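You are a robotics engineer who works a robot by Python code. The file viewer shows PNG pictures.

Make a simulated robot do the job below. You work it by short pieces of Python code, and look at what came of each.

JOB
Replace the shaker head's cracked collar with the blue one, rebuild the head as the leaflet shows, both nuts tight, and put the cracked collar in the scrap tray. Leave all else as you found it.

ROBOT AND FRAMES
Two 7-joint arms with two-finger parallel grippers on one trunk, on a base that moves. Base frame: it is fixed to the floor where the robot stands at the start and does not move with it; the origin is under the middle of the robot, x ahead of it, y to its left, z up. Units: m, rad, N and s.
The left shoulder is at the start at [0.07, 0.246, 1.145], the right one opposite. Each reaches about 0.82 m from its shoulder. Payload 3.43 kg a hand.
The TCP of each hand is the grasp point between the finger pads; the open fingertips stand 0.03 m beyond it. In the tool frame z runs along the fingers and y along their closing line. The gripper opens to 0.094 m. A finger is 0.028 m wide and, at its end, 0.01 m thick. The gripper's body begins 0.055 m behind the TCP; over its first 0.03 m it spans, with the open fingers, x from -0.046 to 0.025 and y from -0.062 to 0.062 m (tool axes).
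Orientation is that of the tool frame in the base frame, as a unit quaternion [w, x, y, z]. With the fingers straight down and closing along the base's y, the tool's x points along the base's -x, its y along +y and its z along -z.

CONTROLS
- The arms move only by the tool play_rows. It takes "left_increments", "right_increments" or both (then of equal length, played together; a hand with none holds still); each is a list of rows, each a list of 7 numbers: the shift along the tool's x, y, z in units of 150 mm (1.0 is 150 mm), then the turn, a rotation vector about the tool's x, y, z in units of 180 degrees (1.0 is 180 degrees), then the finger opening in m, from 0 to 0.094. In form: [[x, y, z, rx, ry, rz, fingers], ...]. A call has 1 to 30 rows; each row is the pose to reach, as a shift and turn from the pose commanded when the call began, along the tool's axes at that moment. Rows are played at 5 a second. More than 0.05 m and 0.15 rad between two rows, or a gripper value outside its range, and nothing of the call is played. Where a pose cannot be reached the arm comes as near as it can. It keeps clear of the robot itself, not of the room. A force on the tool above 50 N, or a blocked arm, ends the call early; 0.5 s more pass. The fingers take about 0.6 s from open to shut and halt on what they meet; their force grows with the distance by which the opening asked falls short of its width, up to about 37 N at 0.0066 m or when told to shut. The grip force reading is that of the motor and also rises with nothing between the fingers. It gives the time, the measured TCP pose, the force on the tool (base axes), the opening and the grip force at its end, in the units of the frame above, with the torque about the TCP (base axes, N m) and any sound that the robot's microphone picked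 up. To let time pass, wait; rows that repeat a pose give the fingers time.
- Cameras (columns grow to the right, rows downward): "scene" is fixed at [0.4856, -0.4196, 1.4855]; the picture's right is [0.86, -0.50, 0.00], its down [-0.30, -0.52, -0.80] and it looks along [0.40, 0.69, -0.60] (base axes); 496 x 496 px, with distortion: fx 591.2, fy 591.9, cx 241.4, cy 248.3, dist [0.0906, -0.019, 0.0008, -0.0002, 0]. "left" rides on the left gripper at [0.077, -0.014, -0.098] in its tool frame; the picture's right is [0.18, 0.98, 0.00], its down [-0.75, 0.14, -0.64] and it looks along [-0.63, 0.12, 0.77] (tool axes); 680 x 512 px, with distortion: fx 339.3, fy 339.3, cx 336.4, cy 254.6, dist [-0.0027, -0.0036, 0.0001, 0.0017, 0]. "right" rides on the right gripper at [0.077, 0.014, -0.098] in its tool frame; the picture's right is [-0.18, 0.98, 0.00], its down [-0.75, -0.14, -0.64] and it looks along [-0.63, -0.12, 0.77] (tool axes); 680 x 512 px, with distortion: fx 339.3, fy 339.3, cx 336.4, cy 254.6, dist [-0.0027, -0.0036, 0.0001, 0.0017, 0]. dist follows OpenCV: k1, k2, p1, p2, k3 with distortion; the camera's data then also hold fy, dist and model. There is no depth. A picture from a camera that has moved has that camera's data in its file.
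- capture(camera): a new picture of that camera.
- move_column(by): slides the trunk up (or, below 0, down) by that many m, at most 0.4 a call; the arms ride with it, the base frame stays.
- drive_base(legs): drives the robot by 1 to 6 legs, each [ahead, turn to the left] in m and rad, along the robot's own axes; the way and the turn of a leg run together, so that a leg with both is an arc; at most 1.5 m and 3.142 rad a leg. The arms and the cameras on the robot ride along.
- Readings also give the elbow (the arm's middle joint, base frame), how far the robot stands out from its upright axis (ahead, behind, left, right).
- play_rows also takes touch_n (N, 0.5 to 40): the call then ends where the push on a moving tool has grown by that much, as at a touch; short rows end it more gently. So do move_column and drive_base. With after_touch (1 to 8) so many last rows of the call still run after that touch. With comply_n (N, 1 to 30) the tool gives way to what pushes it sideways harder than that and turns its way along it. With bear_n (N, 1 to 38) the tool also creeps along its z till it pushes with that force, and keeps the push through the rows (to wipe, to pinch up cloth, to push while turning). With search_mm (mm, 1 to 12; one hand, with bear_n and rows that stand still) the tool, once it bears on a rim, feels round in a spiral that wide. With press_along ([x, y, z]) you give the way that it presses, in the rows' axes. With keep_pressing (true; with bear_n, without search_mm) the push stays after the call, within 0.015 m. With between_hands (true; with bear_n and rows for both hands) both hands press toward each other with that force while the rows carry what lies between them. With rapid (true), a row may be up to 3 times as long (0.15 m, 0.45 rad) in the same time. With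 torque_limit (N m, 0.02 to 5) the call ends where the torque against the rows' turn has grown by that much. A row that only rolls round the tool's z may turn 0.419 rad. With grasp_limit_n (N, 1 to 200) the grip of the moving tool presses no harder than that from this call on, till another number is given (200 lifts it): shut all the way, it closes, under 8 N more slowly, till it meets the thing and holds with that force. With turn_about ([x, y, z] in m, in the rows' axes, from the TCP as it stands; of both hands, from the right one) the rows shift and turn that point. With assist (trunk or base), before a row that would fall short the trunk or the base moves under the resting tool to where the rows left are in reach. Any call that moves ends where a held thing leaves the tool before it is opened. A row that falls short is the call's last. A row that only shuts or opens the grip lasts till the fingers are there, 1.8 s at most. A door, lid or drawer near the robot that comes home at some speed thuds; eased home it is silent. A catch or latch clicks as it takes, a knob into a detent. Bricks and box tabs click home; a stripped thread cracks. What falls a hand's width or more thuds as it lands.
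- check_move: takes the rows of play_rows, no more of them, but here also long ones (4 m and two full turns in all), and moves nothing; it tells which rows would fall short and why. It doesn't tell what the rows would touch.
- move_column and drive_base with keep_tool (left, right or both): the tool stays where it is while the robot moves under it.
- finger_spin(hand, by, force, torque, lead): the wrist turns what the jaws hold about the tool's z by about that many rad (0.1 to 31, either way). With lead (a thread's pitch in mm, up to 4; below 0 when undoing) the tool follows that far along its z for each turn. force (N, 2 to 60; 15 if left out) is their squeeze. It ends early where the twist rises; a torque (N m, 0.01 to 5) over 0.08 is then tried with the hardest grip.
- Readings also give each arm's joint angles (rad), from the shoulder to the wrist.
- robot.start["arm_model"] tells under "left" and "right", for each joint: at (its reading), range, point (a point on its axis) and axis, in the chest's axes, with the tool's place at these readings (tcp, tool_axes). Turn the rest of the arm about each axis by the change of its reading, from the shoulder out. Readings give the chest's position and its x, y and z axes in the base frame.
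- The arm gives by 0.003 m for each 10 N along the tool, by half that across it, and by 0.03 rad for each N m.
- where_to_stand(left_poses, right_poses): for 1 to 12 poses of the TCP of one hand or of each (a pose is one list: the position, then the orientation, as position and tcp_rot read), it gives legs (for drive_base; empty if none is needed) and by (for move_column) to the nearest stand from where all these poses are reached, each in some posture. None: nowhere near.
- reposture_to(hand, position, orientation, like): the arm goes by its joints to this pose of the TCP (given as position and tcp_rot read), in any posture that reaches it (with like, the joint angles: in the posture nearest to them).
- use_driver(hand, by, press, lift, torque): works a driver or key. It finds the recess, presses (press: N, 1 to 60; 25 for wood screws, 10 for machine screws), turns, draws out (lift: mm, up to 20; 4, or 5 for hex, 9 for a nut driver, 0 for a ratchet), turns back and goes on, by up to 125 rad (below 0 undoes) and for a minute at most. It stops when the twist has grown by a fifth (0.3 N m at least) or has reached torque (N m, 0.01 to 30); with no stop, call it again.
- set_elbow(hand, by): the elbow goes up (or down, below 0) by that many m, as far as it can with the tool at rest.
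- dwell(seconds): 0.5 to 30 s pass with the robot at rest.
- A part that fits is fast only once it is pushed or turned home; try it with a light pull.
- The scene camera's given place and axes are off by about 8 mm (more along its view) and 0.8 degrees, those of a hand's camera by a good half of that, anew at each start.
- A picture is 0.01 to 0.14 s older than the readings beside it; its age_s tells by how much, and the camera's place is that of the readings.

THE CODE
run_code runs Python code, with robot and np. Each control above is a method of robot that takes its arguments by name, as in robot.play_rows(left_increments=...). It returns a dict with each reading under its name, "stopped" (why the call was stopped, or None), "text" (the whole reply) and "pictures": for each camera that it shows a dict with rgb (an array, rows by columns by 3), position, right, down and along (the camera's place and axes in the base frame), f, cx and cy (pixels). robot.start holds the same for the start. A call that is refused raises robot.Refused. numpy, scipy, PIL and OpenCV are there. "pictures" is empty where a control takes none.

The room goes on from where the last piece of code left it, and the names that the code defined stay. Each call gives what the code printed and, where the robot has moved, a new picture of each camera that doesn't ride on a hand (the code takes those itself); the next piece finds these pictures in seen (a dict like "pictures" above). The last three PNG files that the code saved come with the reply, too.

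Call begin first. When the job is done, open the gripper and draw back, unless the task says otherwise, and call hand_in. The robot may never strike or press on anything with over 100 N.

Request:
begin()

```text
The code runs in /workdir/runs/start0.
time: 0.0
left_position: [0.3556, 0.4846, 1.0471]
left_tcp_rot: [0.0, 0.0, 1.0, 0.001]
left_ft_force: [1.0, -0.8, -0.6]
left_moment: [0.0, 0.01, -0.02]
left_finger_gap: 0.0941
left_grasp_force: 0.1
left_joint angles: [2.759, -0.089, -0.838, 2.023, 0.723, -1.124, -0.728]
left_elbow: [0.198, 0.2425, 1.4084]
right_position: [0.4876, 0.0343, 1.0683]
right_tcp_rot: [0.001, 0.001, 1.0, 0.0]
right_ft_force: [0.4, 0.0, 0.4]
right_moment: [-0.03, 0.01, -0.02]
right_finger_gap: 0.094
right_grasp_force: 0.0
right_joint angles: [2.302, 0.044, 0.991, 1.403, 1.962, 1.548, -2.583]
right_elbow: [0.2938, -0.2338, 1.3262]
trunk travel left (down, up): [-0.725, 0.115]
robot x, y, heading: [-0.0003, -0.0017, 0.002]
stands out: [0.546, 0.272, 0.548, 0.315]
chest position: [-0.0002, 0.0006, 1.145]
chest axes: [[1.0, 0.0, -0.0001], [0.0, 1.0, -0.0001], [0.0001, 0.0001, 1.0]]
at 0 s; pictures: scene
```

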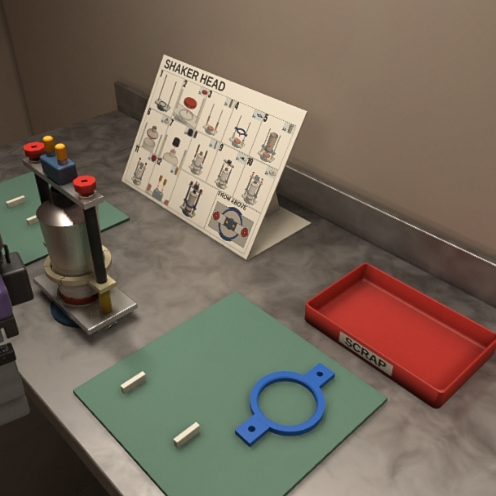

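```python
from PIL import Image
import cv2
print(robot.start.keys())
print(robot.start['text'] if 'text' in robot.start else '')
print(robot.start['arm_model'])
for c in ['scene','left','right']:
    r=robot.capture(camera=c)
    p=r['pictures'][c]
    print({k:v for k,v in p.items() if k!='rgb'})
    im=Image.fromarray(p['rgb'])
    if c=='scene': im=im.resize((1488,1488),Image.LANCZOS)
    im.save(f'{c}.png')
```

```text
dict_keys(['stopped', 'text', 'time', 'left_position', 'left_tcp_rot', 'left_ft_force', 'left_moment', 'left_finger_gap', 'left_grasp_force', 'left_joint angles', 'left_elbow', 'right_position', 'right_tcp_rot', 'right_ft_force', 'right_moment', 'right_finger_gap', 'right_grasp_force', 'right_joint angles', 'right_elbow', 'trunk travel left (down, up)', 'robot x, y, heading', 'stands out', 'chest position', 'chest axes', 'pictures', 'arm_model'])
time: 0.0
left_position: [0.3556, 0.4846, 1.0471]
left_tcp_rot: [0.0, 0.0, 1.0, 0.001]
left_ft_force: [1.0, -0.8, -0.6]
left_moment: [0.0, 0.01, -0.02]
left_finger_gap: 0.0941
left_grasp_force: 0.1
left_joint angles: [2.759, -0.089, -0.838, 2.023, 0.723, -1.124, -0.728]
left_elbow: [0.198, 0.2425, 1.4084]
right_position: [0.4876, 0.0343, 1.0683]
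right_tcp_rot: [0.001, 0.001, 1.0, 0.0]
right_ft_force: [0.4, 0.0, 0.4]
right_moment: [-0.03, 0.01, -0.02]
right_finger_gap: 0.094
right_grasp_force: 0.0
right_joint angles: [2.302, 0.044, 0.991, 1.403, 1.962, 1.548, -2.583]
right_elbow: [0.2938, -0.2338, 1.3262]
trunk travel left (down, up): [-0.725, 0.115]
robot x, y, heading: [-0.0003, -0.0017, 0.002]
stands out: [0.546, 0.272, 0.548, 0.315]
chest position: [-0.0002, 0.0006, 1.145]
chest axes: [[1.0, 0.0, -0.0001], [0.0, 1.0, -0.0001], [0.0001, 0.0001, 1.0]]
{'left': {'at': [2.75971, -0.08971, -0.83776, 2.02319, 0.72169, -1.12486, -0.72815], 'range': [[-1.15192, 2.96706], [-0.40143, 2.56563], [-2.56563, 2.56563], [0.03491, 2.51327], [-2.86234, 2.86234], [-2.86234, 2.86234], [-3.00197, 3.00197]], 'point': [[0.0698, 0.1769, 0.0001], [0.0698, 0.2461, 0.0001], [0.1021, 0.2383, 0.0804], [0.1965, 0.2421, 0.2622], [0.2595, 0.3247, 0.2231], [0.3547, 0.4851, 0.0929], [0.3547, 0.4852, 0.0379]], 'axis': [[0.0, -1.0, -0.0001], [-0.928, -0.0001, 0.3726], [-0.3711, 0.0898, -0.9242], [-0.6673, 0.6664, 0.3326], [-0.4186, -0.7049, 0.5725], [0.5768, -0.6469, 0.4989], [0.0003, -0.0017, 1.0]], 'slides': [False, False, False, False, False, False, False], 'tcp': [0.3547, 0.4854, -0.0971], 'tool_axes': [[-1.0, -0.0005, 0.0003], [-0.0005, 1.0, 0.0017], [-0.0003, 0.0017, -1.0]]}, 'right': {'at': [2.30209, 0.04416, 0.991, 1.40394, 1.96245, 1.54741, -2.58291], 'range': [[-1.15192, 2.96706], [-0.40143, 2.56563], [-2.56563, 2.56563], [0.03491, 2.51327], [-2.86234, 2.86234], [-2.86234, 2.86234], [-3.00197, 3.00197]], 'point': [[0.0698, -0.1772, 0.0001], [0.0698, -0.2464, 0.0], [0.1344, -0.2503, 0.058], [0.2968, -0.2345, 0.1819], [0.3713, -0.1524, 0.1747], [0.4876, 0.0333, 0.114], [0.4877, 0.0334, 0.059]], 'axis': [[0.0, -1.0, -0.0001], [0.668, 0.0001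, -0.7442], [0.7435, -0.0442, 0.6673], [-0.5408, 0.5473, 0.6388], [0.5114, 0.8168, -0.2669], [-0.4575, 0.7354, -0.4998], [0.0004, 0.0007, -1.0]], 'slides': [False, False, False, False, False, False, False], 'tcp': [0.4877, 0.0335, -0.076], 'tool_axes': [[-1.0, 0.0017, -0.0004], [0.0017, 1.0, 0.0007], [0.0004, 0.0007, -1.0]]}}
{'position': array([ 0.4856, -0.4196,  1.4855]), 'right': array([ 0.8643, -0.5029,  0.    ]), 'down': array([-0.3013, -0.5178, -0.8006]), 'along': array([ 0.4027,  0.692 , -0.5991]), 'f': 591.2, 'cx': 241.4, 'cy': 248.3, 'fy': 591.9, 'dist': array([ 0.0906, -0.019 ,  0.0008, -0.0002,  0.    ]), 'model': 'radial', 'age_s': 0.044}
{'position': array([0.2778, 0.47  , 1.145 ]), 'right': array([-0.1833,  0.983 ,  0.0011]), 'down': array([0.7533, 0.1397, 0.6427]), 'along': array([ 0.6316,  0.1187, -0.7662]), 'f': 339.3, 'cx': 336.4, 'cy': 254.6, 'fy': 339.3, 'dist': array([-0.0027, -0.0036,  0.0001,  0.0017,  0.    ]), 'model': 'radial', 'age_s': 0.033}
{'position': array([0.4108, 0.0487, 1.166 ]), 'right': array([1.855e-01, 9.827e-01, 2.000e-04]), 'down': array([ 0.7516, -0.142 ,  0.6441]), 'along': array([ 0.6329, -0.1194, -0.7649]), 'f': 339.3, 'cx': 336.4, 'cy': 254.6, 'fy': 339.3, 'dist': array([-0.0027, -0.0036,  0.0001,  0.0017,  0.    ]), 'model': 'radial', 'age_s': 0.016}
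at 0 s; pictures: scene.png, left.png, right.png
```

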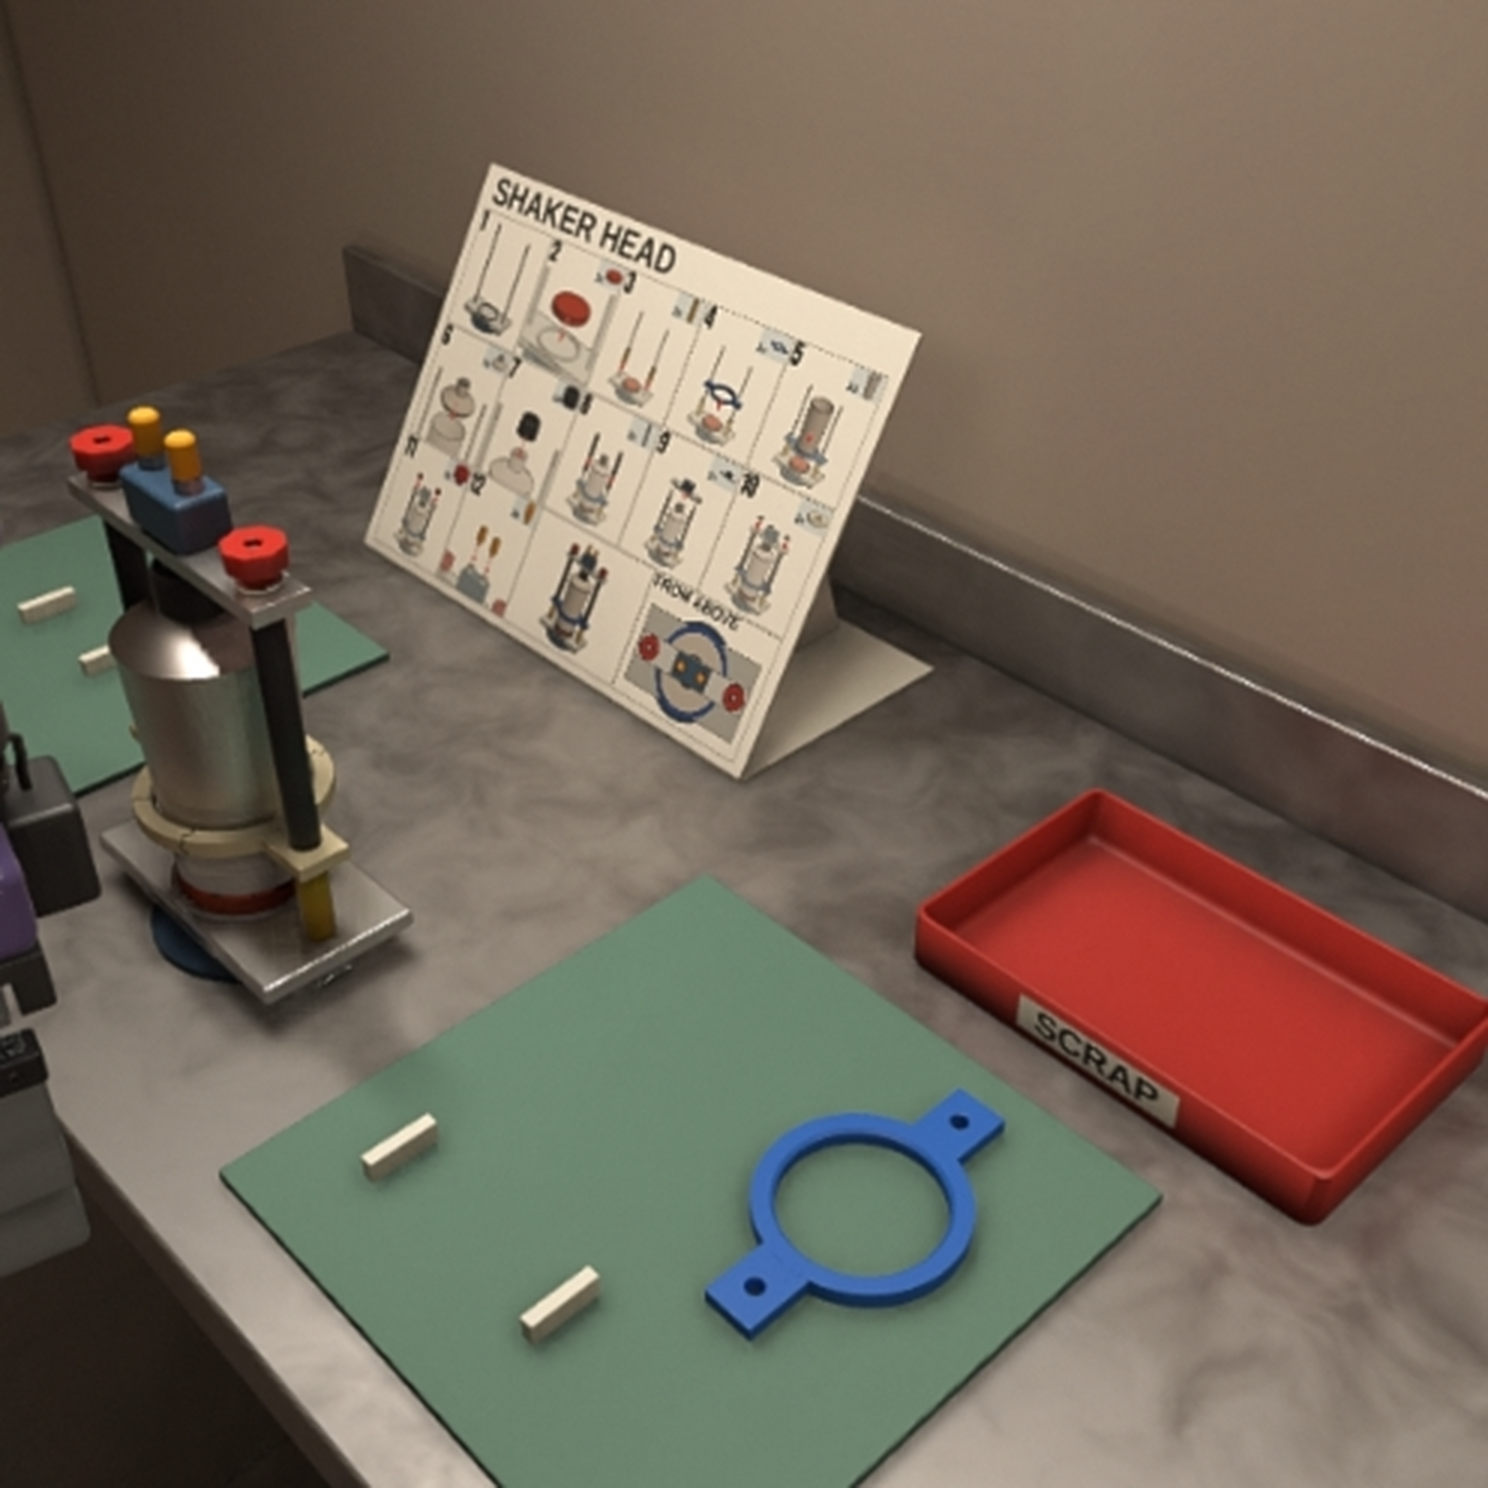

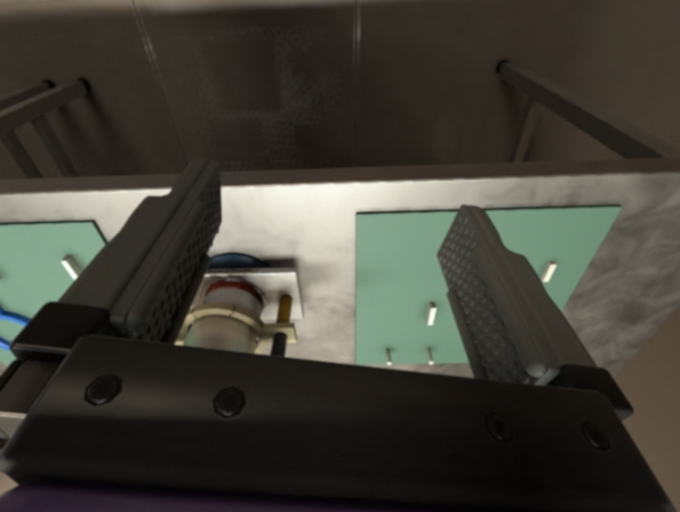

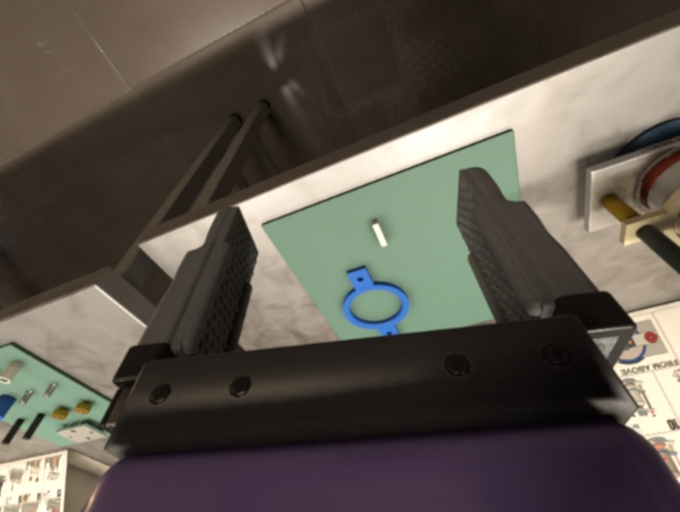

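```python
from scipy.spatial.transform import Rotation as Rot, Slerp
np.set_printoptions(precision=4,suppress=True)
def q2R(q): return Rot.from_quat([q[1],q[2],q[3],q[0]]).as_matrix()
def R2q(R):
    q=Rot.from_matrix(R).as_quat(); return [float(q[3]),float(q[0]),float(q[1]),float(q[2])]
def Kof(p): return np.array([[p['f'],0,p['cx']],[0,p.get('fy',p['f']),p['cy']],[0,0,1.]])
def Rc(p):
    M=np.array([p['right'],p['down'],p['along']]).T
    u,s,vt=np.linalg.svd(M); return u@vt
def ray(p,uv):
    n=cv2.undistortPoints(np.array([[uv]],float),Kof(p),np.array(p['dist'],float))[0,0]
    d=Rc(p)@np.array([n[0],n[1],1.]); return np.array(p['position']),d/np.linalg.norm(d)
def onz(p,uv,z):
    o,d=ray(p,uv); return o+d*(z-o[2])/d[2]
def proj(p,X):
    X=np.atleast_2d(np.array(X,float)); Xc=(X-p['position'])@Rc(p)
    uv,_=cv2.projectPoints(Xc,np.zeros(3),np.zeros(3),Kof(p),np.array(p['dist'],float)); return uv[:,0,:]
def tri(obs):
    A=np.zeros((3,3));b=np.zeros(3)
    for p,uv in obs:
        o,d=ray(p,uv);M=np.eye(3)-np.outer(d,d);A+=M;b+=M@o
    X=np.linalg.solve(A,b)
    return X,[np.round(proj(p,X)[0]-uv,1) for p,uv in obs]
P={}
def cap(c,name=None,save=True,scale=1.5,rot=False):
    r=robot.capture(camera=c);p=r['pictures'][c]
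    if name: P[name]=p
    if save:
        im=Image.fromarray(p['rgb']);im=im.resize((int(im.width*scale),int(im.height*scale)),Image.LANCZOS)
        if rot: im=im.rotate(180)
        im.save(f'{name or c}.png')
    return p
def crop(p,box,s=4,name='crop',rot=False,grid=0,gain=1.0):
    from PIL import ImageDraw
    a=np.clip(p['rgb'].astype(float)*gain,0,255).astype(np.uint8)
    im=Image.fromarray(a).crop(box).resize(((box[2]-box[0])*s,(box[3]-box[1])*s),Image.BICUBIC)
    if grid:
        d=ImageDraw.Draw(im)
        for x in range((box[0]//grid+1)*grid,box[2],grid):
            X=(x-box[0]+.5)*s; d.line([(X,0),(X,8)],fill=(0,255,255)); d.text((X+2,8),str(x),fill=(0,255,255))
            for y in range((box[1]//grid+1)*grid,box[3],grid):
                Y=(y-box[1]+.5)*s; d.line([(X-2,Y),(X+2,Y)],fill=(0,255,255)); d.line([(X,Y-2),(X,Y+2)],fill=(0,255,255))
        for y in range((box[1]//grid+1)*grid,box[3],grid):
            Y=(y-box[1]+.5)*s; d.line([(0,Y),(8,Y)],fill=(0,255,255)); d.text((10,Y-5),str(y),fill=(0,255,255))
    if rot: im=im.rotate(180)
    im.save(name+'.png')
s0=cap('scene','s0',save=False);l0=cap('left','l0',save=False);r0=cap('right','r0',save=False)
print(tri([(s0,(251.5,428.5)),(r0,(359,278))]))
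print(tri([(s0,(73.5,391.5)),(r0,(512,130)),(l0,(94,221))]))
print(tri([(s0,(89,332)),(r0,(587,168))]))
for n,uv in dict(mat1=(235,292),mat2=(387,398),leafBL=(121,180),leafBR=(247,259),hole2=(320,374),hole1=(251.5,428.5),matL=(129,218)).items():
    print(n,onz(s0,uv,0.80))
```

```text
(array([0.7558, 0.0138, 0.8023]), [array([ 1.2, -4.3]), array([-2.5, -3.1])])
(array([0.5718, 0.211 , 0.7898]), [array([ 4.4, -5.2]), array([-2. , -7.7]), array([-1.5, -0.4])])
(array([0.6172, 0.2779, 0.8276]), [array([ 0.5, -2.9]), array([-3.6, -2.7])])
mat1 [0.8721 0.267  0.8   ]
mat2 [ 0.9469 -0.0422  0.8   ]
leafBL [0.8399 0.734  0.8   ]
leafBR [0.9385 0.3377 0.8   ]
hole2 [0.8902 0.0411 0.8   ]
hole1 [0.7517 0.0103 0.8   ]
matL [0.7979 0.5796 0.8   ]
at 0 s; pictures: none, as the robot has not moved
```

```python
ST={'last':robot.start}
GR={'left':0.094,'right':0.094}
def upd(r):
    ST['last']=r; return r
def pose(h):
    r=ST['last']; return np.array(r[h+'_position'],float),q2R(r[h+'_tcp_rot'])
def rep(h,r=None):
    r=r or ST['last']
    p=np.array(r[h+'_position']);R=q2R(r[h+'_tcp_rot'])
    print(h,'t',r['time'],'pos',p,'z',R[:,2],'x',R[:,0],'F',r[h+'_ft_force'],'M',r[h+'_moment'],'gap',r[h+'_finger_gap'],'gf',r[h+'_grasp_force'],'stop:',r['stopped'])
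    std=('time','left_','right_','trunk travel','robot x','stands out','chest ')
    for l in r['text'].split('\n'):
        if not l.startswith(std): print('   >',l)
def Rd(yaw=0,tilt=0,roll=0):
    # fingers down; tilt leans fingers toward -tool x (away from the camera side); yaw about base z (deg)
    R0=np.array([[-1,0,0],[0,1,0],[0,0,-1.]])
    return Rot.from_euler('z',yaw,degrees=True).as_matrix()@Rot.from_euler('y',-tilt,degrees=True).as_matrix()@Rot.from_euler('x',roll,degrees=True).as_matrix()@R0
def mkrow(p0,R0,p,R,g):
    return [float(v) for v in list(R0.T@(p-p0)/0.15)+list(Rot.from_matrix(R0.T@R).as_rotvec()/np.pi)+[g]]
def path(p0,R0,p,R,step,rstep):
    rv=Rot.from_matrix(R0.T@R).as_rotvec()
    n=max(1,int(np.ceil(np.linalg.norm(p-p0)/step)),int(np.ceil(np.linalg.norm(rv)/rstep)))
    return [(p0+(p-p0)*i/n,R0@Rot.from_rotvec(rv*i/n).as_matrix()) for i in range(1,n+1)]
def chk(h,wps,n=6):
    p0,R0=pose(h);pts=[];a,A=p0,R0
    for p,R in wps:
        p=np.array(p,float);pts+= [(p,R)];a,A=p,R
    r=robot.check_move(**{h+'_increments':[mkrow(p0,R0,p,R,GR[h]) for p,R in pts]})
    print(r['text'])
def move(h,p=None,R=None,g=None,step=0.025,rstep=0.11,quiet=False,hold=0,**kw):
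    p0,R0=pose(h)
    p=p0 if p is None else np.array(p,float); R=R0 if R is None else R
    if g is not None: GR[h]=g
    pts=path(p0,R0,p,R,step,rstep); pts+= [pts[-1]]*hold
    while pts:
        p0,R0=pose(h);ch,pts=pts[:30],pts[30:]
        r=upd(robot.play_rows(**{h+'_increments':[mkrow(p0,R0,a,A,GR[h]) for a,A in ch]},**kw))
        if r['stopped']: break
    if not quiet or r['stopped']: rep(h)
    p1,R1=pose(h)
    e=np.linalg.norm(p1-p);ea=np.linalg.norm(Rot.from_matrix(R1.T@R).as_rotvec())
    if (e>0.002 or ea>0.015): print('   !! off by',p1-p,round(ea,3))
    return r
chk('left',[((0.38,0.52,1.2),Rd(0,30)),((0.48,0.55,1.15),Rd(0,35))])
```

```text
every row is in reach
at 0 s; pictures: scene
```

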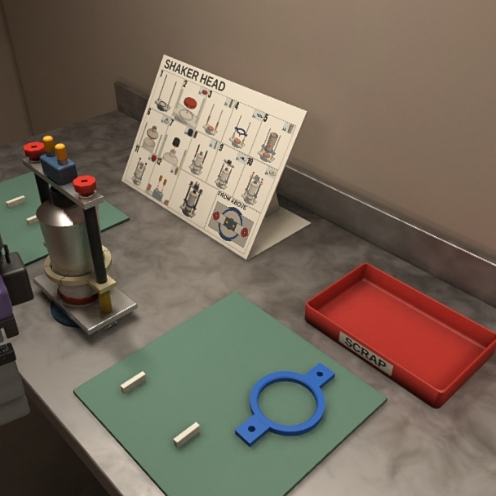

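```python
print(Rd(0,30))
move('left',(0.42,0.50,1.2),Rd(0,15))
cap('left','l1',rot=True,scale=2)
move('left',(0.48,0.42,1.08),Rd(0,35))
cap('left','l2',rot=True,scale=2)
```

```text
[[-0.866  0.     0.5  ]
 [ 0.     1.     0.   ]
 [-0.5    0.    -0.866]]
left t 2.1 pos [0.4189 0.5042 1.1994] z [ 0.2558  0.0005 -0.9667] x [-0.9667 -0.004  -0.2558] F [-0.1, 0.3, 0.5] M [-0.04, 0.02, -0.02] gap 0.0941 gf 0.1 stop: None
   > left joints allow a turn about the tool's z of: [2.443, -3.665]
   !! off by [-0.0011  0.0042 -0.0006] 0.005
left t 4.1 pos [0.4789 0.4187 1.0825] z [ 0.5775  0.0013 -0.8164] x [-0.8164  0.0025 -0.5775] F [0.8, -0.6, -0.3] M [0.01, 0.01, 0.03] gap 0.0941 gf 0.1 stop: None
   > left joints allow a turn about the tool's z of: [1.745, -4.189]
   !! off by [-0.0011 -0.0013  0.0025] 0.006
at 4 s; pictures: scene, l1.png, l2.png
```

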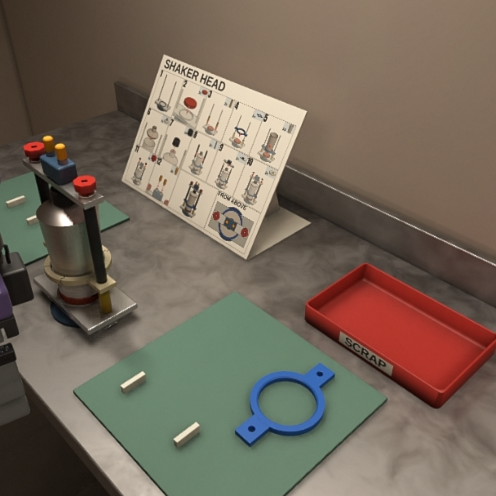

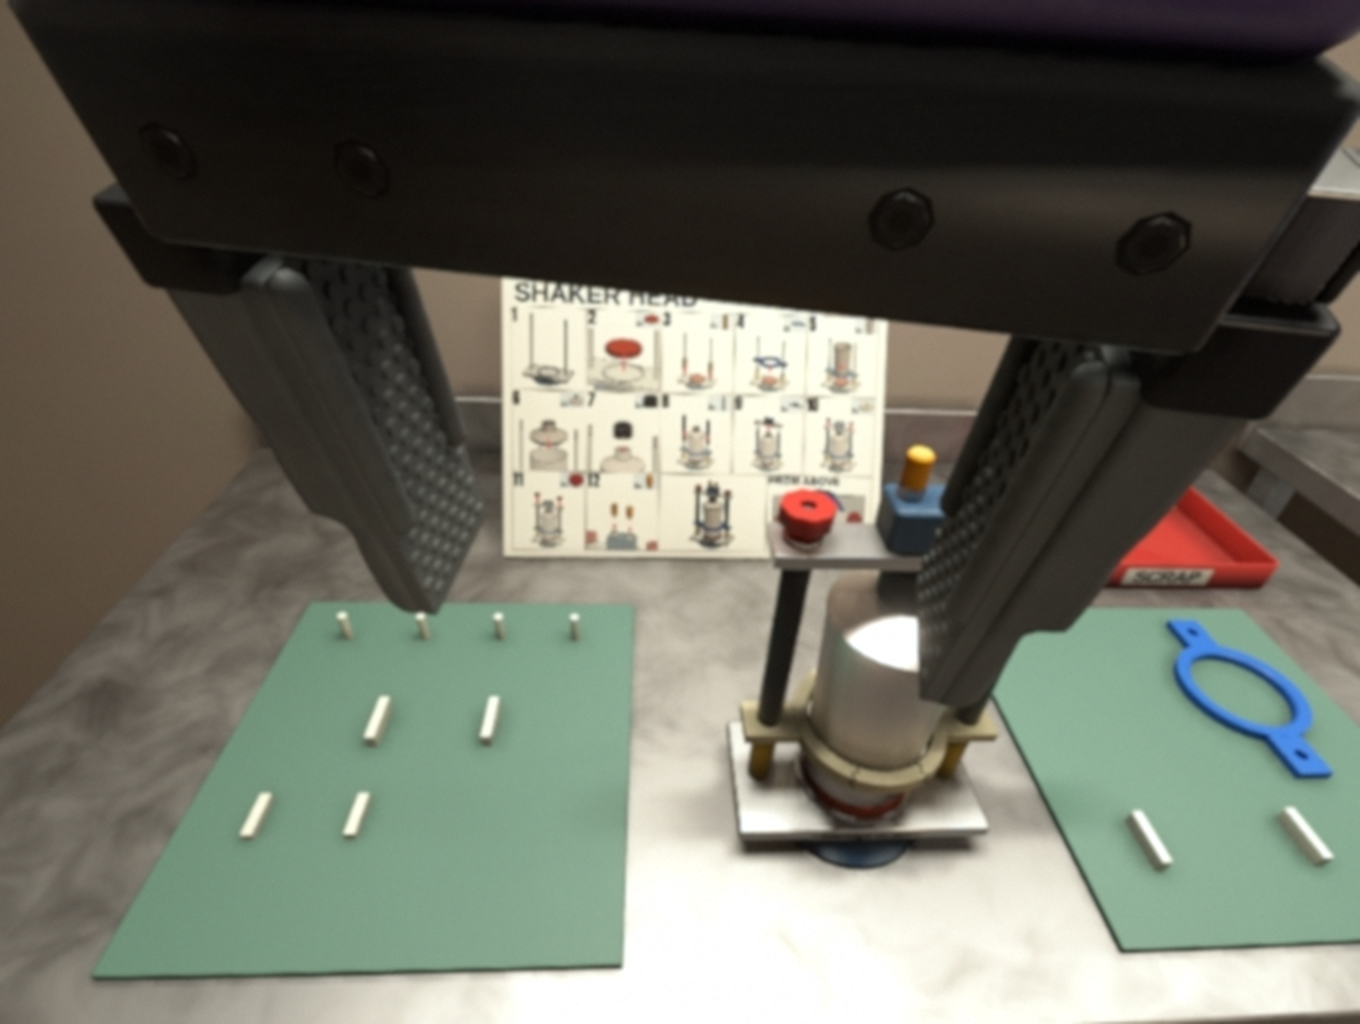

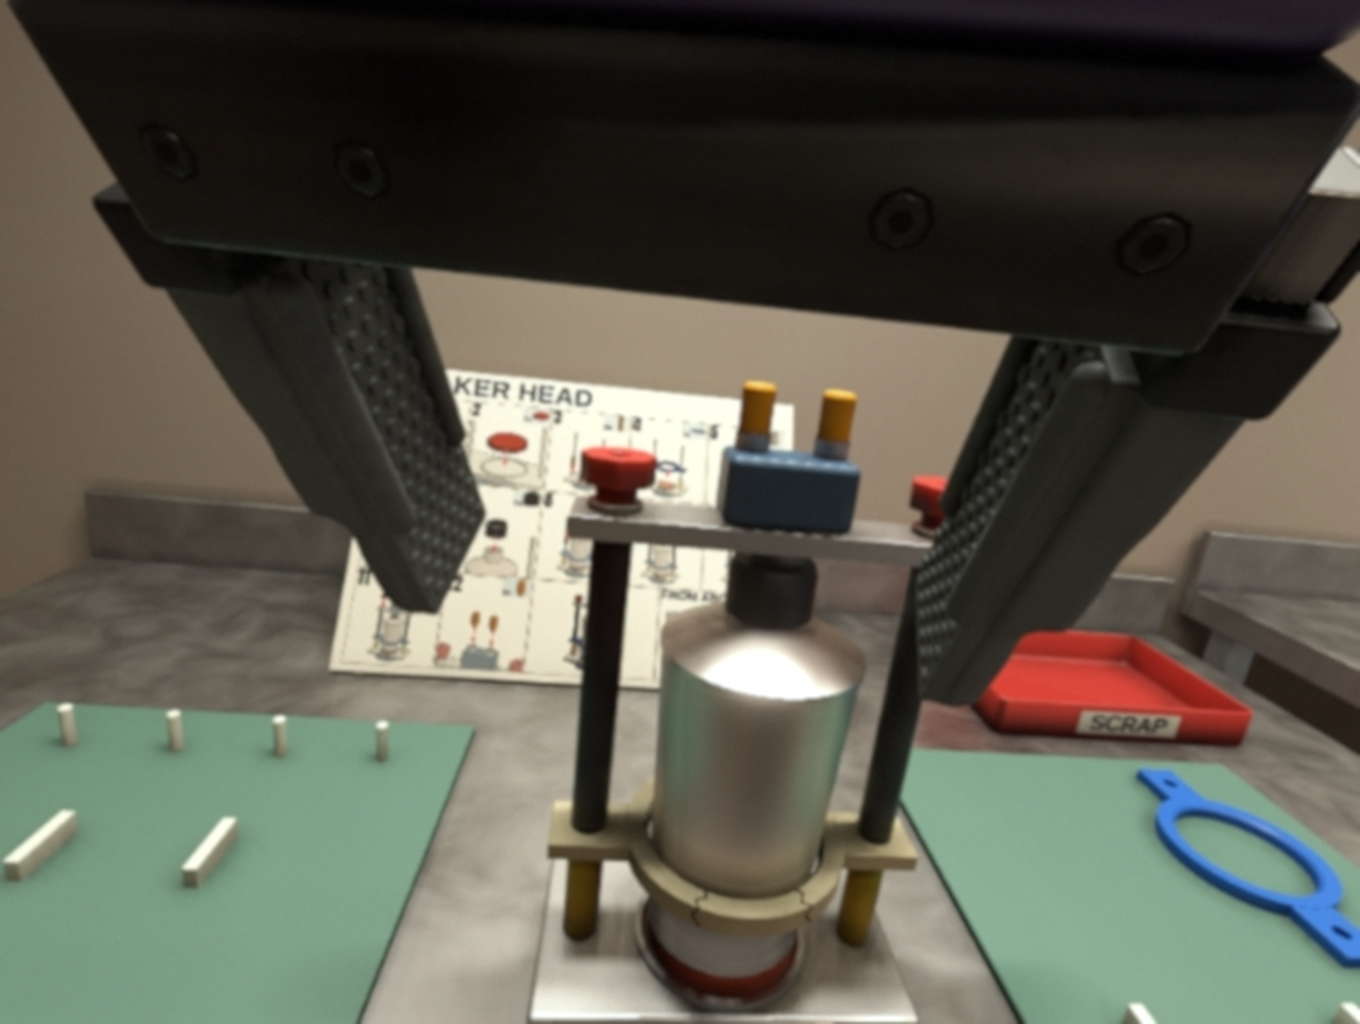

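```python
def U(u,v,s=2): return ((680*s-u)/s-0.5,(512*s-v)/s-0.5)
l1,l2=P['l1'],P['l2']
def T(n,*obs): 
    X,e=tri(obs);print(n,X,e);return X
T('nutL',(l1,U(808,505)),(l2,U(619,453)),(s0,(33.5,146)))
T('capL',(l1,U(920,452)),(l2,U(759,386)),(s0,(47.5,137)))
T('capR',(l2,U(840,394)),(s0,(59.5,145)))
T('peg4',(l1,U(574,618)),(l2,U(382,725)))
T('peg1',(l1,U(342,616)),(l2,U(65,708)))
T('matLFR',(l1,U(634,605)),(l2,U(474,726)),(s0,(129,218)))
T('leafBL',(l1,U(504,556)),(l2,U(331,671)),(s0,(121,180)))
T('hole2',(l1,U(1192,632)),(l2,U(1170,782)),(s0,(319.5,373.5)))
T('hole1',(l1,U(1301,754)),(l2,U(1341,933)),(s0,(251.5,428.5)))
T('plateFR',(l1,U(986,826)),(l2,U(913,1018)),(s0,(88.5,330)))
for n,uv in dict(a=(95,976),b=(621,966),c=(310,603),d=(1121,948),edge=(1100,1020),r1=(375,720),r2=(490,718),r3=(255,813),r4=(357,813),r5=(1150,838),r6=(1307,832),trayR=(1272,582)).items():
    print(n,onz(l1,U(*uv),0.80))
print('edge',onz(l0,(340,183),0.8),onz(l0,(100,190),0.8))
q=R2q(Rd(0,0))
print(robot.where_to_stand(left_poses=[[0.66,0.44,1.25]+q,[0.66,0.30,1.25]+q,[0.84,0.8,0.83]+q],right_poses=[[0.82,0.03,0.81]+q,[0.66,0.37,1.2]+q,[1.0,0.1,0.85]+q])['text'])
```

```text
nutL [0.6305 0.4661 1.063 ] [array([-0.8, -3.6]), array([-0.7, -2.9]), array([ 0.4, -4.1])]
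capL [0.6438 0.4132 1.0967] [array([-0.6, -3.8]), array([-0.4, -1.7]), array([ 0.5, -3.7])]
capR [0.6494 0.3791 1.0953] [array([-1.1, -3.7]), array([-0.5, -2.3])]
peg4 [0.7555 0.6532 0.823 ] [array([ 0.3, -0.3]), array([-0.5,  0.4])]
peg1 [0.7083 0.857  0.825 ] [array([ 0.6, -0.7]), array([-1.1,  0.8])]
matLFR [0.811  0.6084 0.7908] [array([-0.2, -3. ]), array([-1. , -2.7]), array([ 1.3, -4.7])]
leafBL [0.8524 0.7632 0.7919] [array([-0.7, -3.1]), array([-0. , -1.3]), array([ 0.9, -3.9])]
hole2 [0.8951 0.0459 0.7997] [array([-0.4, -1.3]), array([-0.6, -1.2]), array([ 1.2, -2.8])]
hole1 [0.7558 0.0131 0.7989] [array([-0.3, -1.8]), array([-1. , -0.7]), array([ 1.5, -2.3])]
plateFR [0.6242 0.2994 0.8112] [array([-0.4, -2.8]), array([-1.6, -3.2]), array([ 2.4, -3.3])]
a [0.4256 0.8434 0.8   ]
b [0.4929 0.5384 0.8   ]
c [0.7412 0.9175 0.8   ]
d [0.5655 0.2206 0.8   ]
edge [0.5198 0.247  0.8   ]
r1 [0.6287 0.7826 0.8   ]
r2 [0.6505 0.6923 0.8   ]
r3 [0.5369 0.8219 0.8   ]
r4 [0.5518 0.7514 0.8   ]
r5 [0.6513 0.1728 0.8   ]
r6 [0.6809 0.0479 0.8   ]
trayR [ 1.008  -0.0835  0.8   ]
edge [0.4579 0.5081 0.8   ] [0.5166 0.2385 0.8   ]
legs: [[0.0, 0.588], [0.5408, 0.0], [0.0, -0.588]]
by: 0.0
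at 4 s; pictures: scene
```

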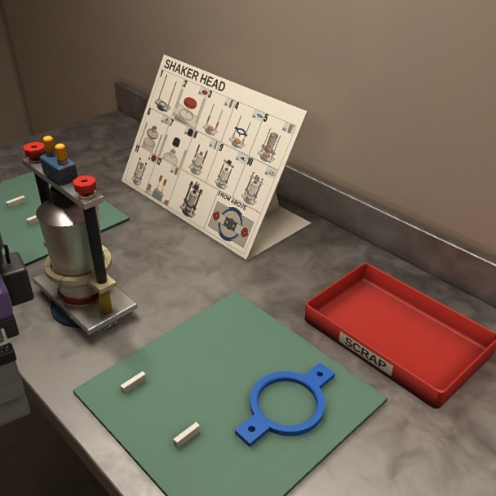

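```python
move('left',(0.36,0.40,1.24),Rd(0,0))
move('right',(0.45,-0.15,1.15),Rd(0,0))
chk('right',[((0.45,-0.15,1.15),Rd(80,0)),((0.45,-0.15,1.15),Rd(160,0))])
chk('right',[((0.45,-0.15,1.15),Rd(-80,0)),((0.45,-0.15,1.15),Rd(-160,0))])
print(ST['last']['text'])
```

```text
left t 5.5 pos [0.4242 0.4071 1.1548] z [ 0.3274 -0.0026 -0.9449] x [-0.9449  0.0036 -0.3274] F [0.2, -0.4, -1.1] M [-0.04, -0.01, 0.0] gap 0.0941 gf 0.1 stop: None
   > left hand out of reach, approached as far as the arm can: row 4 (row 4: the arm would meet the robot's body; short by 0.008 m and 0.017 rad)
   > left joints allow a turn about the tool's z of: [2.269, 0.0]
   !! off by [ 0.0642  0.0071 -0.0852] 0.334
right t 8.0 pos [ 0.4501 -0.1505  1.151 ] z [ 0.002 -0.    -1.   ] x [-1.     0.002 -0.002] F [0.0, 0.1, -0.1] M [-0.02, -0.01, -0.01] gap 0.094 gf 0.0 stop: None
   > right joints allow a turn about the tool's z of: [6.109, -0.175]
right hand would fall short: row 1, 2 (row 1: joint 7 at its end (1 is at the shoulder); short by 0.001 m and 1.204 rad; another posture of the arm reaches the last pose; with assist the robot looks for a place from which the rows are in reach)
every row is in reach
time: 8.0
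left_position: [0.424, 0.4072, 1.1547]
left_tcp_rot: [0.166, 0.003, 0.986, -0.002]
left_ft_force: [-0.6, -0.6, 0.3]
left_moment: [0.03, 0.0, 0.0]
left_finger_gap: 0.0941
left_grasp_force: 0.1
left_joint angles: [2.962, -0.344, -0.744, 2.023, 1.03, -1.229, -0.653]
left_elbow: [0.1419, 0.1638, 1.4156]
right_position: [0.4501, -0.1505, 1.151]
right_tcp_rot: [0.001, 0.001, 1.0, 0.0]
right_ft_force: [0.0, 0.1, -0.1]
right_moment: [-0.02, -0.01, -0.01]
right_finger_gap: 0.094
right_grasp_force: 0.0
right_joint angles: [2.644, 0.571, 0.846, 1.785, 1.862, 1.742, -2.848]
right_elbow: [0.2039, -0.3835, 1.3615]
right joints allow a turn about the tool's z of: [6.109, -0.175]
trunk travel left (down, up): [-0.725, 0.115]
robot x, y, heading: [-0.0003, -0.0017, 0.002]
stands out: [0.503, 0.272, 0.469, 0.462]
chest position: [-0.0002, 0.0006, 1.1448]
chest axes: [[1.0, 0.0, -0.0002], [0.0, 1.0, -0.0002], [0.0002, 0.0002, 1.0]]
at 8 s; pictures: scene
```

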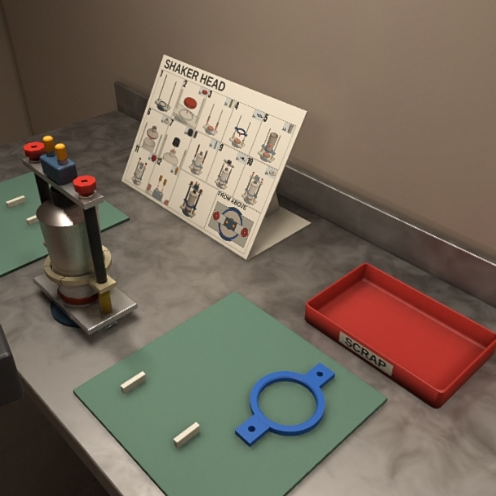

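```python
r=upd(robot.move_column(by=0.10));rep('left');rep('right')
p,R=pose('right')
move('right',(0.45,-0.15,1.2),Rd(-80,0));move('right',(0.45,-0.15,1.15),Rd(-165,0))
cap('right','rb',rot=True,scale=1.5)
print(ST['last']['text'])
```

```text
left t 9.9 pos [0.424  0.4081 1.2542] z [ 0.3274 -0.0046 -0.9449] x [-0.9449  0.0033 -0.3274] F [0.5, 0.4, 0.3] M [0.0, -0.01, 0.0] gap 0.0941 gf 0.1 stop: None
right t 9.9 pos [ 0.4504 -0.1497  1.25  ] z [ 0.002 -0.    -1.   ] x [-1.     0.002 -0.002] F [-0.3, 0.8, 0.3] M [-0.01, -0.02, -0.01] gap 0.094 gf 0.1 stop: None
right t 13.0 pos [ 0.451  -0.1524  1.2005] z [-0.0041 -0.0018 -1.    ] x [-0.1776  0.9841 -0.001 ] F [-0.1, 0.1, -0.9] M [0.02, 0.03, 0.0] gap 0.094 gf 0.1 stop: None
   > right joints allow a turn about the tool's z of: [3.84, -1.571]
   !! off by [ 0.001  -0.0024  0.0005] 0.006
right t 16.4 pos [ 0.4506 -0.1481  1.1514] z [-0.0022  0.0017 -1.    ] x [ 0.9677  0.2519 -0.0017] F [0.5, -0.6, 0.3] M [-0.05, -0.03, -0.03] gap 0.094 gf 0.0 stop: None
   > right joints allow a turn about the tool's z of: [3.316, -3.142]
   !! off by [0.0006 0.0019 0.0014] 0.008
time: 16.4
left_position: [0.4238, 0.4081, 1.2545]
left_tcp_rot: [0.166, 0.003, 0.986, -0.002]
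left_ft_force: [0.1, 0.9, 0.0]
left_moment: [-0.02, -0.01, 0.0]
left_finger_gap: 0.0941
left_grasp_force: 0.0
left_joint angles: [2.958, -0.346, -0.745, 2.021, 1.035, -1.232, -0.654]
left_elbow: [0.1406, 0.1678, 1.5158]
right_position: [0.4506, -0.1481, 1.1514]
right_tcp_rot: [-0.001, 0.992, 0.127, -0.001]
right_ft_force: [0.5, -0.6, 0.3]
right_moment: [-0.05, -0.03, -0.03]
right_finger_gap: 0.094
right_grasp_force: 0.0
right_joint angles: [2.709, 0.351, 0.527, 1.932, 2.217, 1.243, 0.103]
right_elbow: [0.207, -0.3317, 1.4837]
right joints allow a turn about the tool's z of: [3.316, -3.142]
trunk travel left (down, up): [-0.825, 0.015]
robot x, y, heading: [-0.0003, -0.0017, 0.002]
stands out: [0.554, 0.272, 0.47, 0.403]
chest position: [-0.0, 0.0008, 1.2437]
chest axes: [[1.0, 0.0, -0.0001], [0.0, 1.0, -0.0002], [0.0001, 0.0002, 1.0]]
at 16 s; pictures: scene, rb.png
```

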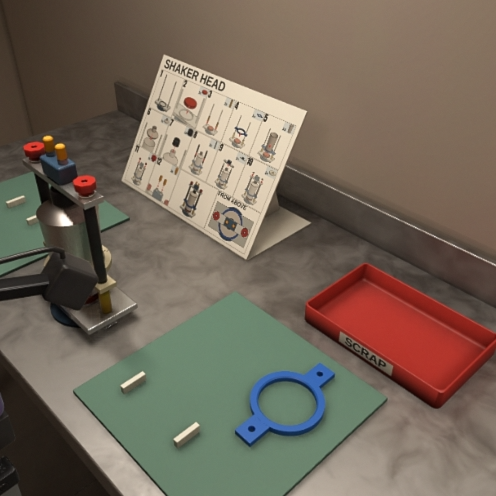

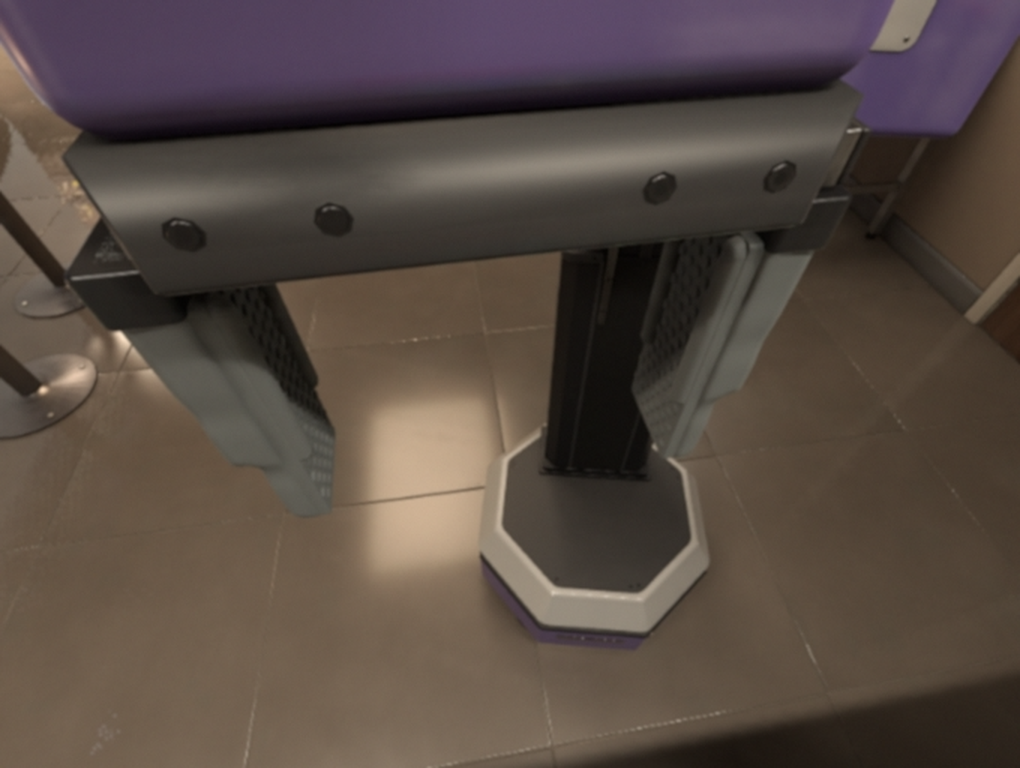

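```python
move('right',(0.45,-0.2,1.2),Rd(-80,0),quiet=True);move('right',(0.45,-0.2,1.25),Rd(0,0))
move('left',(0.46,0.25,1.25),Rd(0,0))
print('wall',onz(l1,U(255,450),0.8),onz(l1,U(0,735),0.8))
print(ST['last']['text'])
```

```text
right t 22.9 pos [ 0.4489 -0.2001  1.2479] z [ 0.002 -0.002 -1.   ] x [-1.    -0.002 -0.002] F [-0.2, 0.2, 0.4] M [-0.01, -0.02, 0.01] gap 0.094 gf 0.1 stop: None
   > right joints allow a turn about the tool's z of: [6.109, 0.0]
   !! off by [-0.0011 -0.0001 -0.0021] 0.003
left t 23.2 pos [0.4238 0.4079 1.2545] z [ 0.3274 -0.003  -0.9449] x [-0.9449  0.0056 -0.3274] F [0.3, -0.8, 0.0] M [-0.01, -0.01, -0.02] gap 0.0941 gf 0.0 stop: None
   > left hand out of reach, approached as far as the arm can: row 1 (row 1: the arm would meet the robot's body; short by 0.022 m and 0.052 rad)
   > left joints allow a turn about the tool's z of: [2.269, 0.0]
   !! off by [-0.0362  0.1579  0.0045] 0.334
wall [0.984  1.1615 0.8   ] [0.5535 1.0562 0.8   ]
time: 23.2
left_position: [0.4238, 0.4079, 1.2545]
left_tcp_rot: [0.166, 0.003, 0.986, -0.001]
left_ft_force: [0.3, -0.8, 0.0]
left_moment: [-0.01, -0.01, -0.02]
left_finger_gap: 0.0941
left_grasp_force: 0.0
left_joint angles: [2.958, -0.346, -0.745, 2.021, 1.035, -1.232, -0.654]
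left_elbow: [0.1433, 0.1666, 1.5182]
left hand out of reach, approached as far as the arm can: row 1 (row 1: the arm would meet the robot's body; short by 0.022 m and 0.052 rad)
right_position: [0.449, -0.2001, 1.2478]
right_tcp_rot: [0.001, -0.001, 1.0, -0.001]
right_ft_force: [1.4, -0.2, -0.2]
right_moment: [0.0, 0.0, -0.02]
right_finger_gap: 0.094
right_grasp_force: 0.0
right_joint angles: [2.672, 0.71, 0.803, 1.838, 1.751, 1.801, -2.93]
right_elbow: [0.1936, -0.4194, 1.4458]
left joints allow a turn about the tool's z of: [2.269, 0.0]
trunk travel left (down, up): [-0.825, 0.015]
robot x, y, heading: [-0.0003, -0.0017, 0.002]
stands out: [0.501, 0.272, 0.469, 0.499]
chest position: [-0.0002, 0.001, 1.2445]
chest axes: [[1.0, 0.0, -0.0001], [0.0, 1.0, 0.0], [0.0001, 0.0, 1.0]]
at 23 s; pictures: scene
```

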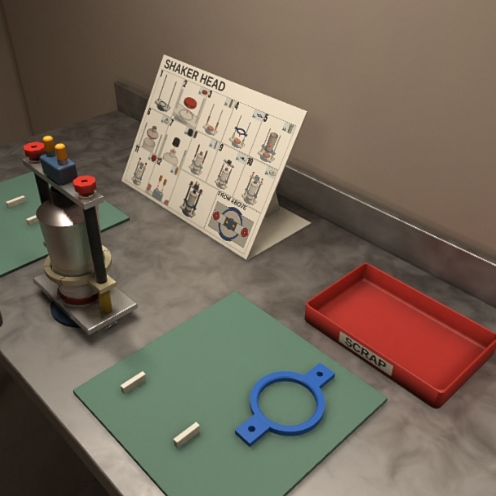

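```python
AM=robot.start['arm_model']
def fk(h,q):
    m=AM[h];Tm=np.eye(4);pts=[]
    for i in range(7):
        a=np.array(m['axis'][i]);a/=np.linalg.norm(a);pt=np.array(m['point'][i])
        pts.append((Tm@np.r_[pt,1])[:3])
        R=Rot.from_rotvec(a*(q[i]-m['at'][i])).as_matrix();Ti=np.eye(4);Ti[:3,:3]=R;Ti[:3,3]=pt-R@pt
        Tm=Tm@Ti
    return (Tm@np.r_[m['tcp'],1])[:3],Tm[:3,:3]@np.array(m['tool_axes']).T,pts
from scipy.optimize import least_squares
def chest():
    r=ST['last'];return np.array(r['chest position']),np.array(r['chest axes']).T
def ik(h,p,R,q0,w=0.003):
    c,C=chest();pc=C.T@(np.array(p)-c);Rc_=C.T@R;rg=np.array(AM[h]['range'])
    def f(q):
        a,A,_=fk(h,q);return np.r_[a-pc,0.3*Rot.from_matrix(A.T@Rc_).as_rotvec(),w*(q-q0)]
    s=least_squares(f,np.clip(q0,rg[:,0]+.02,rg[:,1]-.02),bounds=(rg[:,0]+.01,rg[:,1]-.01));return s.x,np.linalg.norm(s.fun[:6]),C@fk(h,s.x)[2][3]+c
for h in ['left','right']:
    a,A,pts=fk(h,ST['last'][h+'_joint angles']);print(a+chest()[0],A[:,2],pts[3]+chest()[0])
q,e,el=ik('left',(0.46,0.25,1.25),Rd(0,0),np.array([2.6,0.7,-0.8,1.8,1.39,-1.8,-0.2]));print(q,e,el)
r=upd(robot.reposture_to(hand='left',position=[0.46,0.25,1.25],orientation=R2q(Rd(0,0)),like=[float(v) for v in q]));print(r['text'])
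```

```text
[0.4239 0.4076 1.2546] [ 0.3267 -0.0044 -0.9451] [0.1421 0.1678 1.5152]
[ 0.449  -0.1997  1.2474] [ 0.0055 -0.0045 -1.    ] [ 0.1936 -0.4181  1.4434]
[ 2.9571  0.4012  0.2805  1.7955  0.003  -1.5452  0.8093] 0.0003410926380525431 [0.1472 0.3526 1.5046]
time: 25.5
left_position: [0.4586, 0.2507, 1.2497]
left_tcp_rot: [-0.001, 0.003, 1.0, 0.002]
left_ft_force: [-0.7, 0.3, 0.2]
left_moment: [-0.03, -0.01, 0.01]
left_finger_gap: 0.0941
left_grasp_force: 0.0
left_joint angles: [2.96, 0.396, 0.276, 1.798, 0.007, -1.545, 0.801]
left_elbow: [0.1441, 0.3515, 1.5054]
right_position: [0.4499, -0.2009, 1.2478]
right_tcp_rot: [0.001, 0.0, 1.0, -0.001]
right_ft_force: [-0.2, 0.8, -0.7]
right_moment: [0.01, 0.03, 0.02]
right_finger_gap: 0.094
right_grasp_force: 0.1
right_joint angles: [2.672, 0.71, 0.803, 1.834, 1.751, 1.803, -2.932]
right_elbow: [0.1936, -0.4194, 1.4458]
trunk travel left (down, up): [-0.825, 0.015]
robot x, y, heading: [-0.0003, -0.0017, 0.002]
stands out: [0.521, 0.272, 0.421, 0.499]
chest position: [-0.0001, 0.0008, 1.2444]
chest axes: [[1.0, 0.0, -0.0002], [0.0, 1.0, 0.0002], [0.0002, -0.0002, 1.0]]
at 25 s; pictures: scene
```

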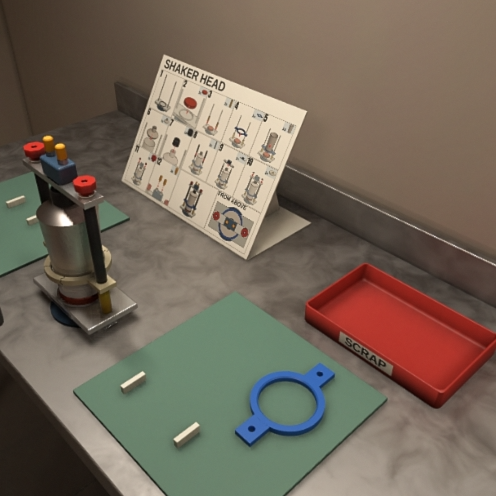

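```python
r=upd(robot.set_elbow(hand='left',by=-0.07));print(r['left_joint angles'],r['left_elbow'])
r=upd(robot.drive_base(legs=[[0,0.927],[0.379,0],[0,-0.713]]));print(r['text'])
```

```text
[2.709, 0.787, 0.721, 1.796, -0.272, -1.862, 1.248] [0.1827, 0.4368, 1.4294]
time: 34.0
left_position: [0.6259, 0.6485, 1.2493]
left_tcp_rot: [-0.001, -0.107, 0.994, 0.001]
left_ft_force: [-0.6, -0.4, -0.2]
left_moment: [0.03, -0.01, 0.01]
left_finger_gap: 0.0941
left_grasp_force: 0.0
left_joint angles: [2.712, 0.784, 0.717, 1.796, -0.271, -1.857, 1.244]
left_elbow: [0.3131, 0.7703, 1.4352]
right_position: [0.7129, 0.2053, 1.2468]
right_tcp_rot: [0.002, -0.109, 0.994, -0.001]
right_ft_force: [-0.7, -0.1, -0.6]
right_moment: [0.0, 0.01, -0.03]
right_finger_gap: 0.094
right_grasp_force: 0.0
right_joint angles: [2.672, 0.71, 0.803, 1.836, 1.751, 1.805, -2.932]
right_elbow: [0.5096, -0.0625, 1.4415]
trunk travel left (down, up): [-0.824, 0.016]
robot x, y, heading: [0.2307, 0.3055, 0.215]
stands out: [0.516, 0.272, 0.517, 0.499]
chest position: [0.2318, 0.3047, 1.2436]
chest axes: [[0.9766, 0.215, -0.0002], [-0.215, 0.9766, 0.0004], [0.0003, -0.0004, 1.0]]
at 34 s; pictures: scene
```

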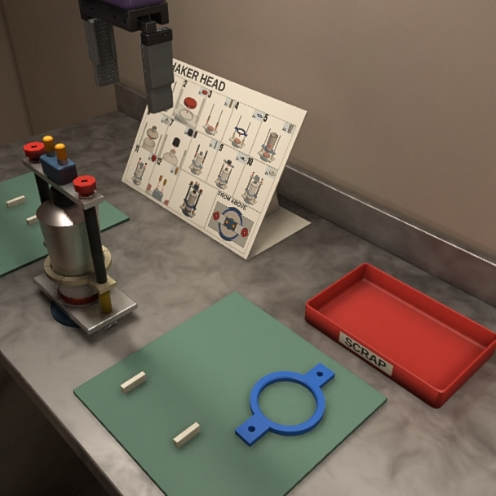

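```python
O=np.array([0.647,0.396,0]);RW=Rot.from_euler('z',12.4,degrees=True).as_matrix()
def toW(p): return RW.T@(np.array(p,float)-O)
def toB(p): return RW@np.array(p,float)+O
def pose(h):
    r=ST['last']; return toW(r[h+'_position']),RW.T@q2R(r[h+'_tcp_rot'])
def FT(h,r=None):
    r=r or ST['last']; return RW.T@np.array(r[h+'_ft_force']),RW.T@np.array(r[h+'_moment'])
def rep(h,r=None):
    r=r or ST['last'];p,R=pose(h);F,M=FT(h)
    print(h[0].upper(),'t',r['time'],'pos',p,'z',R[:,2].round(3),'yaw',round(np.degrees(np.arctan2(-R[0,1],R[1,1])),1),'F',F.round(1),'M',M.round(2),'gap',r[h+'_finger_gap'],'gf',r[h+'_grasp_force'],'stop:',r['stopped'])
    std=('time','left_','right_','trunk travel','robot x','stands out','chest ','left joints allow','right joints allow')
    for l in r['text'].split('\n'):
        if not l.startswith(std): print('   >',l)
def chest():
    r=ST['last'];return toW(r['chest position']),RW.T@np.array(r['chest axes']).T
def picW(p):
    if p.get('W'): return p
    p=dict(p);p['position']=toW(p['position'])
    for k in ['right','down','along']: p[k]=RW.T@np.array(p[k])
    p['W']=True;return p
for k in list(P): P[k]=picW(P[k])
def cap(c,name=None,save=True,scale=2,rot=None):
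    r=upd(robot.capture(camera=c));p=picW(r['pictures'][c]);p['cam']=c
    if c!='scene': p['tcp'],p['R']=pose(c);p['gap']=r[c+'_finger_gap']
    if name: P[name]=p
    if rot is None: rot=(c!='scene')
    if save:
        im=Image.fromarray(p['rgb']);im=im.resize((int(im.width*scale),int(im.height*scale)),Image.LANCZOS)
        if rot: im=im.rotate(180)
        im.save(f'{name or c}.png')
    return p
def repost(h,p,R,like=None):
    kw={} if like is None else {'like':[float(v) for v in like]}
    r=upd(robot.reposture_to(hand=h,position=[float(v) for v in toB(p)],orientation=R2q(RW@R),**kw));rep(h);print(r[h+'_joint angles']);return r
s0,l1,l2=P['s0'],P['l1'],P['l2']
print(toW([0.8524,0.7632,0.79]),onz(s0,(247,259),0.80))
# leaflet top corners
print(tri([(s0,(307,111)),(l2,U(794,405))]))
chk('left',[((0.12,0.22,1.18),Rd(0,30)),((0.22,0.2,1.03),Rd(0,35))])
move('left',(0.12,0.22,1.18),Rd(0,30));move('left',(0.22,0.2,1.03),Rd(0,35))
cap('left','lf1');
```

```text
[0.2795 0.3145 0.79  ] [ 0.2722 -0.1195  0.8   ]
(array([ 0.4338, -0.1015,  1.0467]), [array([-0.3, -2.5]), array([-0.6, -2. ])])
every row is in reach
L t 35.6 pos [0.12   0.2188 1.181 ] z [ 0.496 -0.004 -0.869] yaw -0.3 F [0.4 0.4 0.4] M [ 0.04 -0.03  0.  ] gap 0.0941 gf 0.1 stop: None
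L t 37.8 pos [0.2189 0.2023 1.0292] z [ 0.579  0.003 -0.815] yaw 0.2 F [ 0.1 -0.1 -0.2] M [-0.01  0.02 -0.02] gap 0.0941 gf 0.0 stop: None
   !! off by [-0.0011  0.0023 -0.0008] 0.007
Traceback (most recent call last):
  File "code11", line 42, in <module>
    cap('left','lf1');
    ~~~^^^^^^^^^^^^^^
  File "code11", line 25, in cap
    if c!='scene': p['tcp'],p['R']=pose(c);p['gap']=r[c+'_finger_gap']
                                   ~~~~^^^
  File "code11", line 6, in pose
    r=ST['last']; return toW(r[h+'_position']),RW.T@q2R(r[h+'_tcp_rot'])
                             ~^^^^^^^^^^^^^^^
KeyError: 'left_position'
at 38 s; pictures: scene
```

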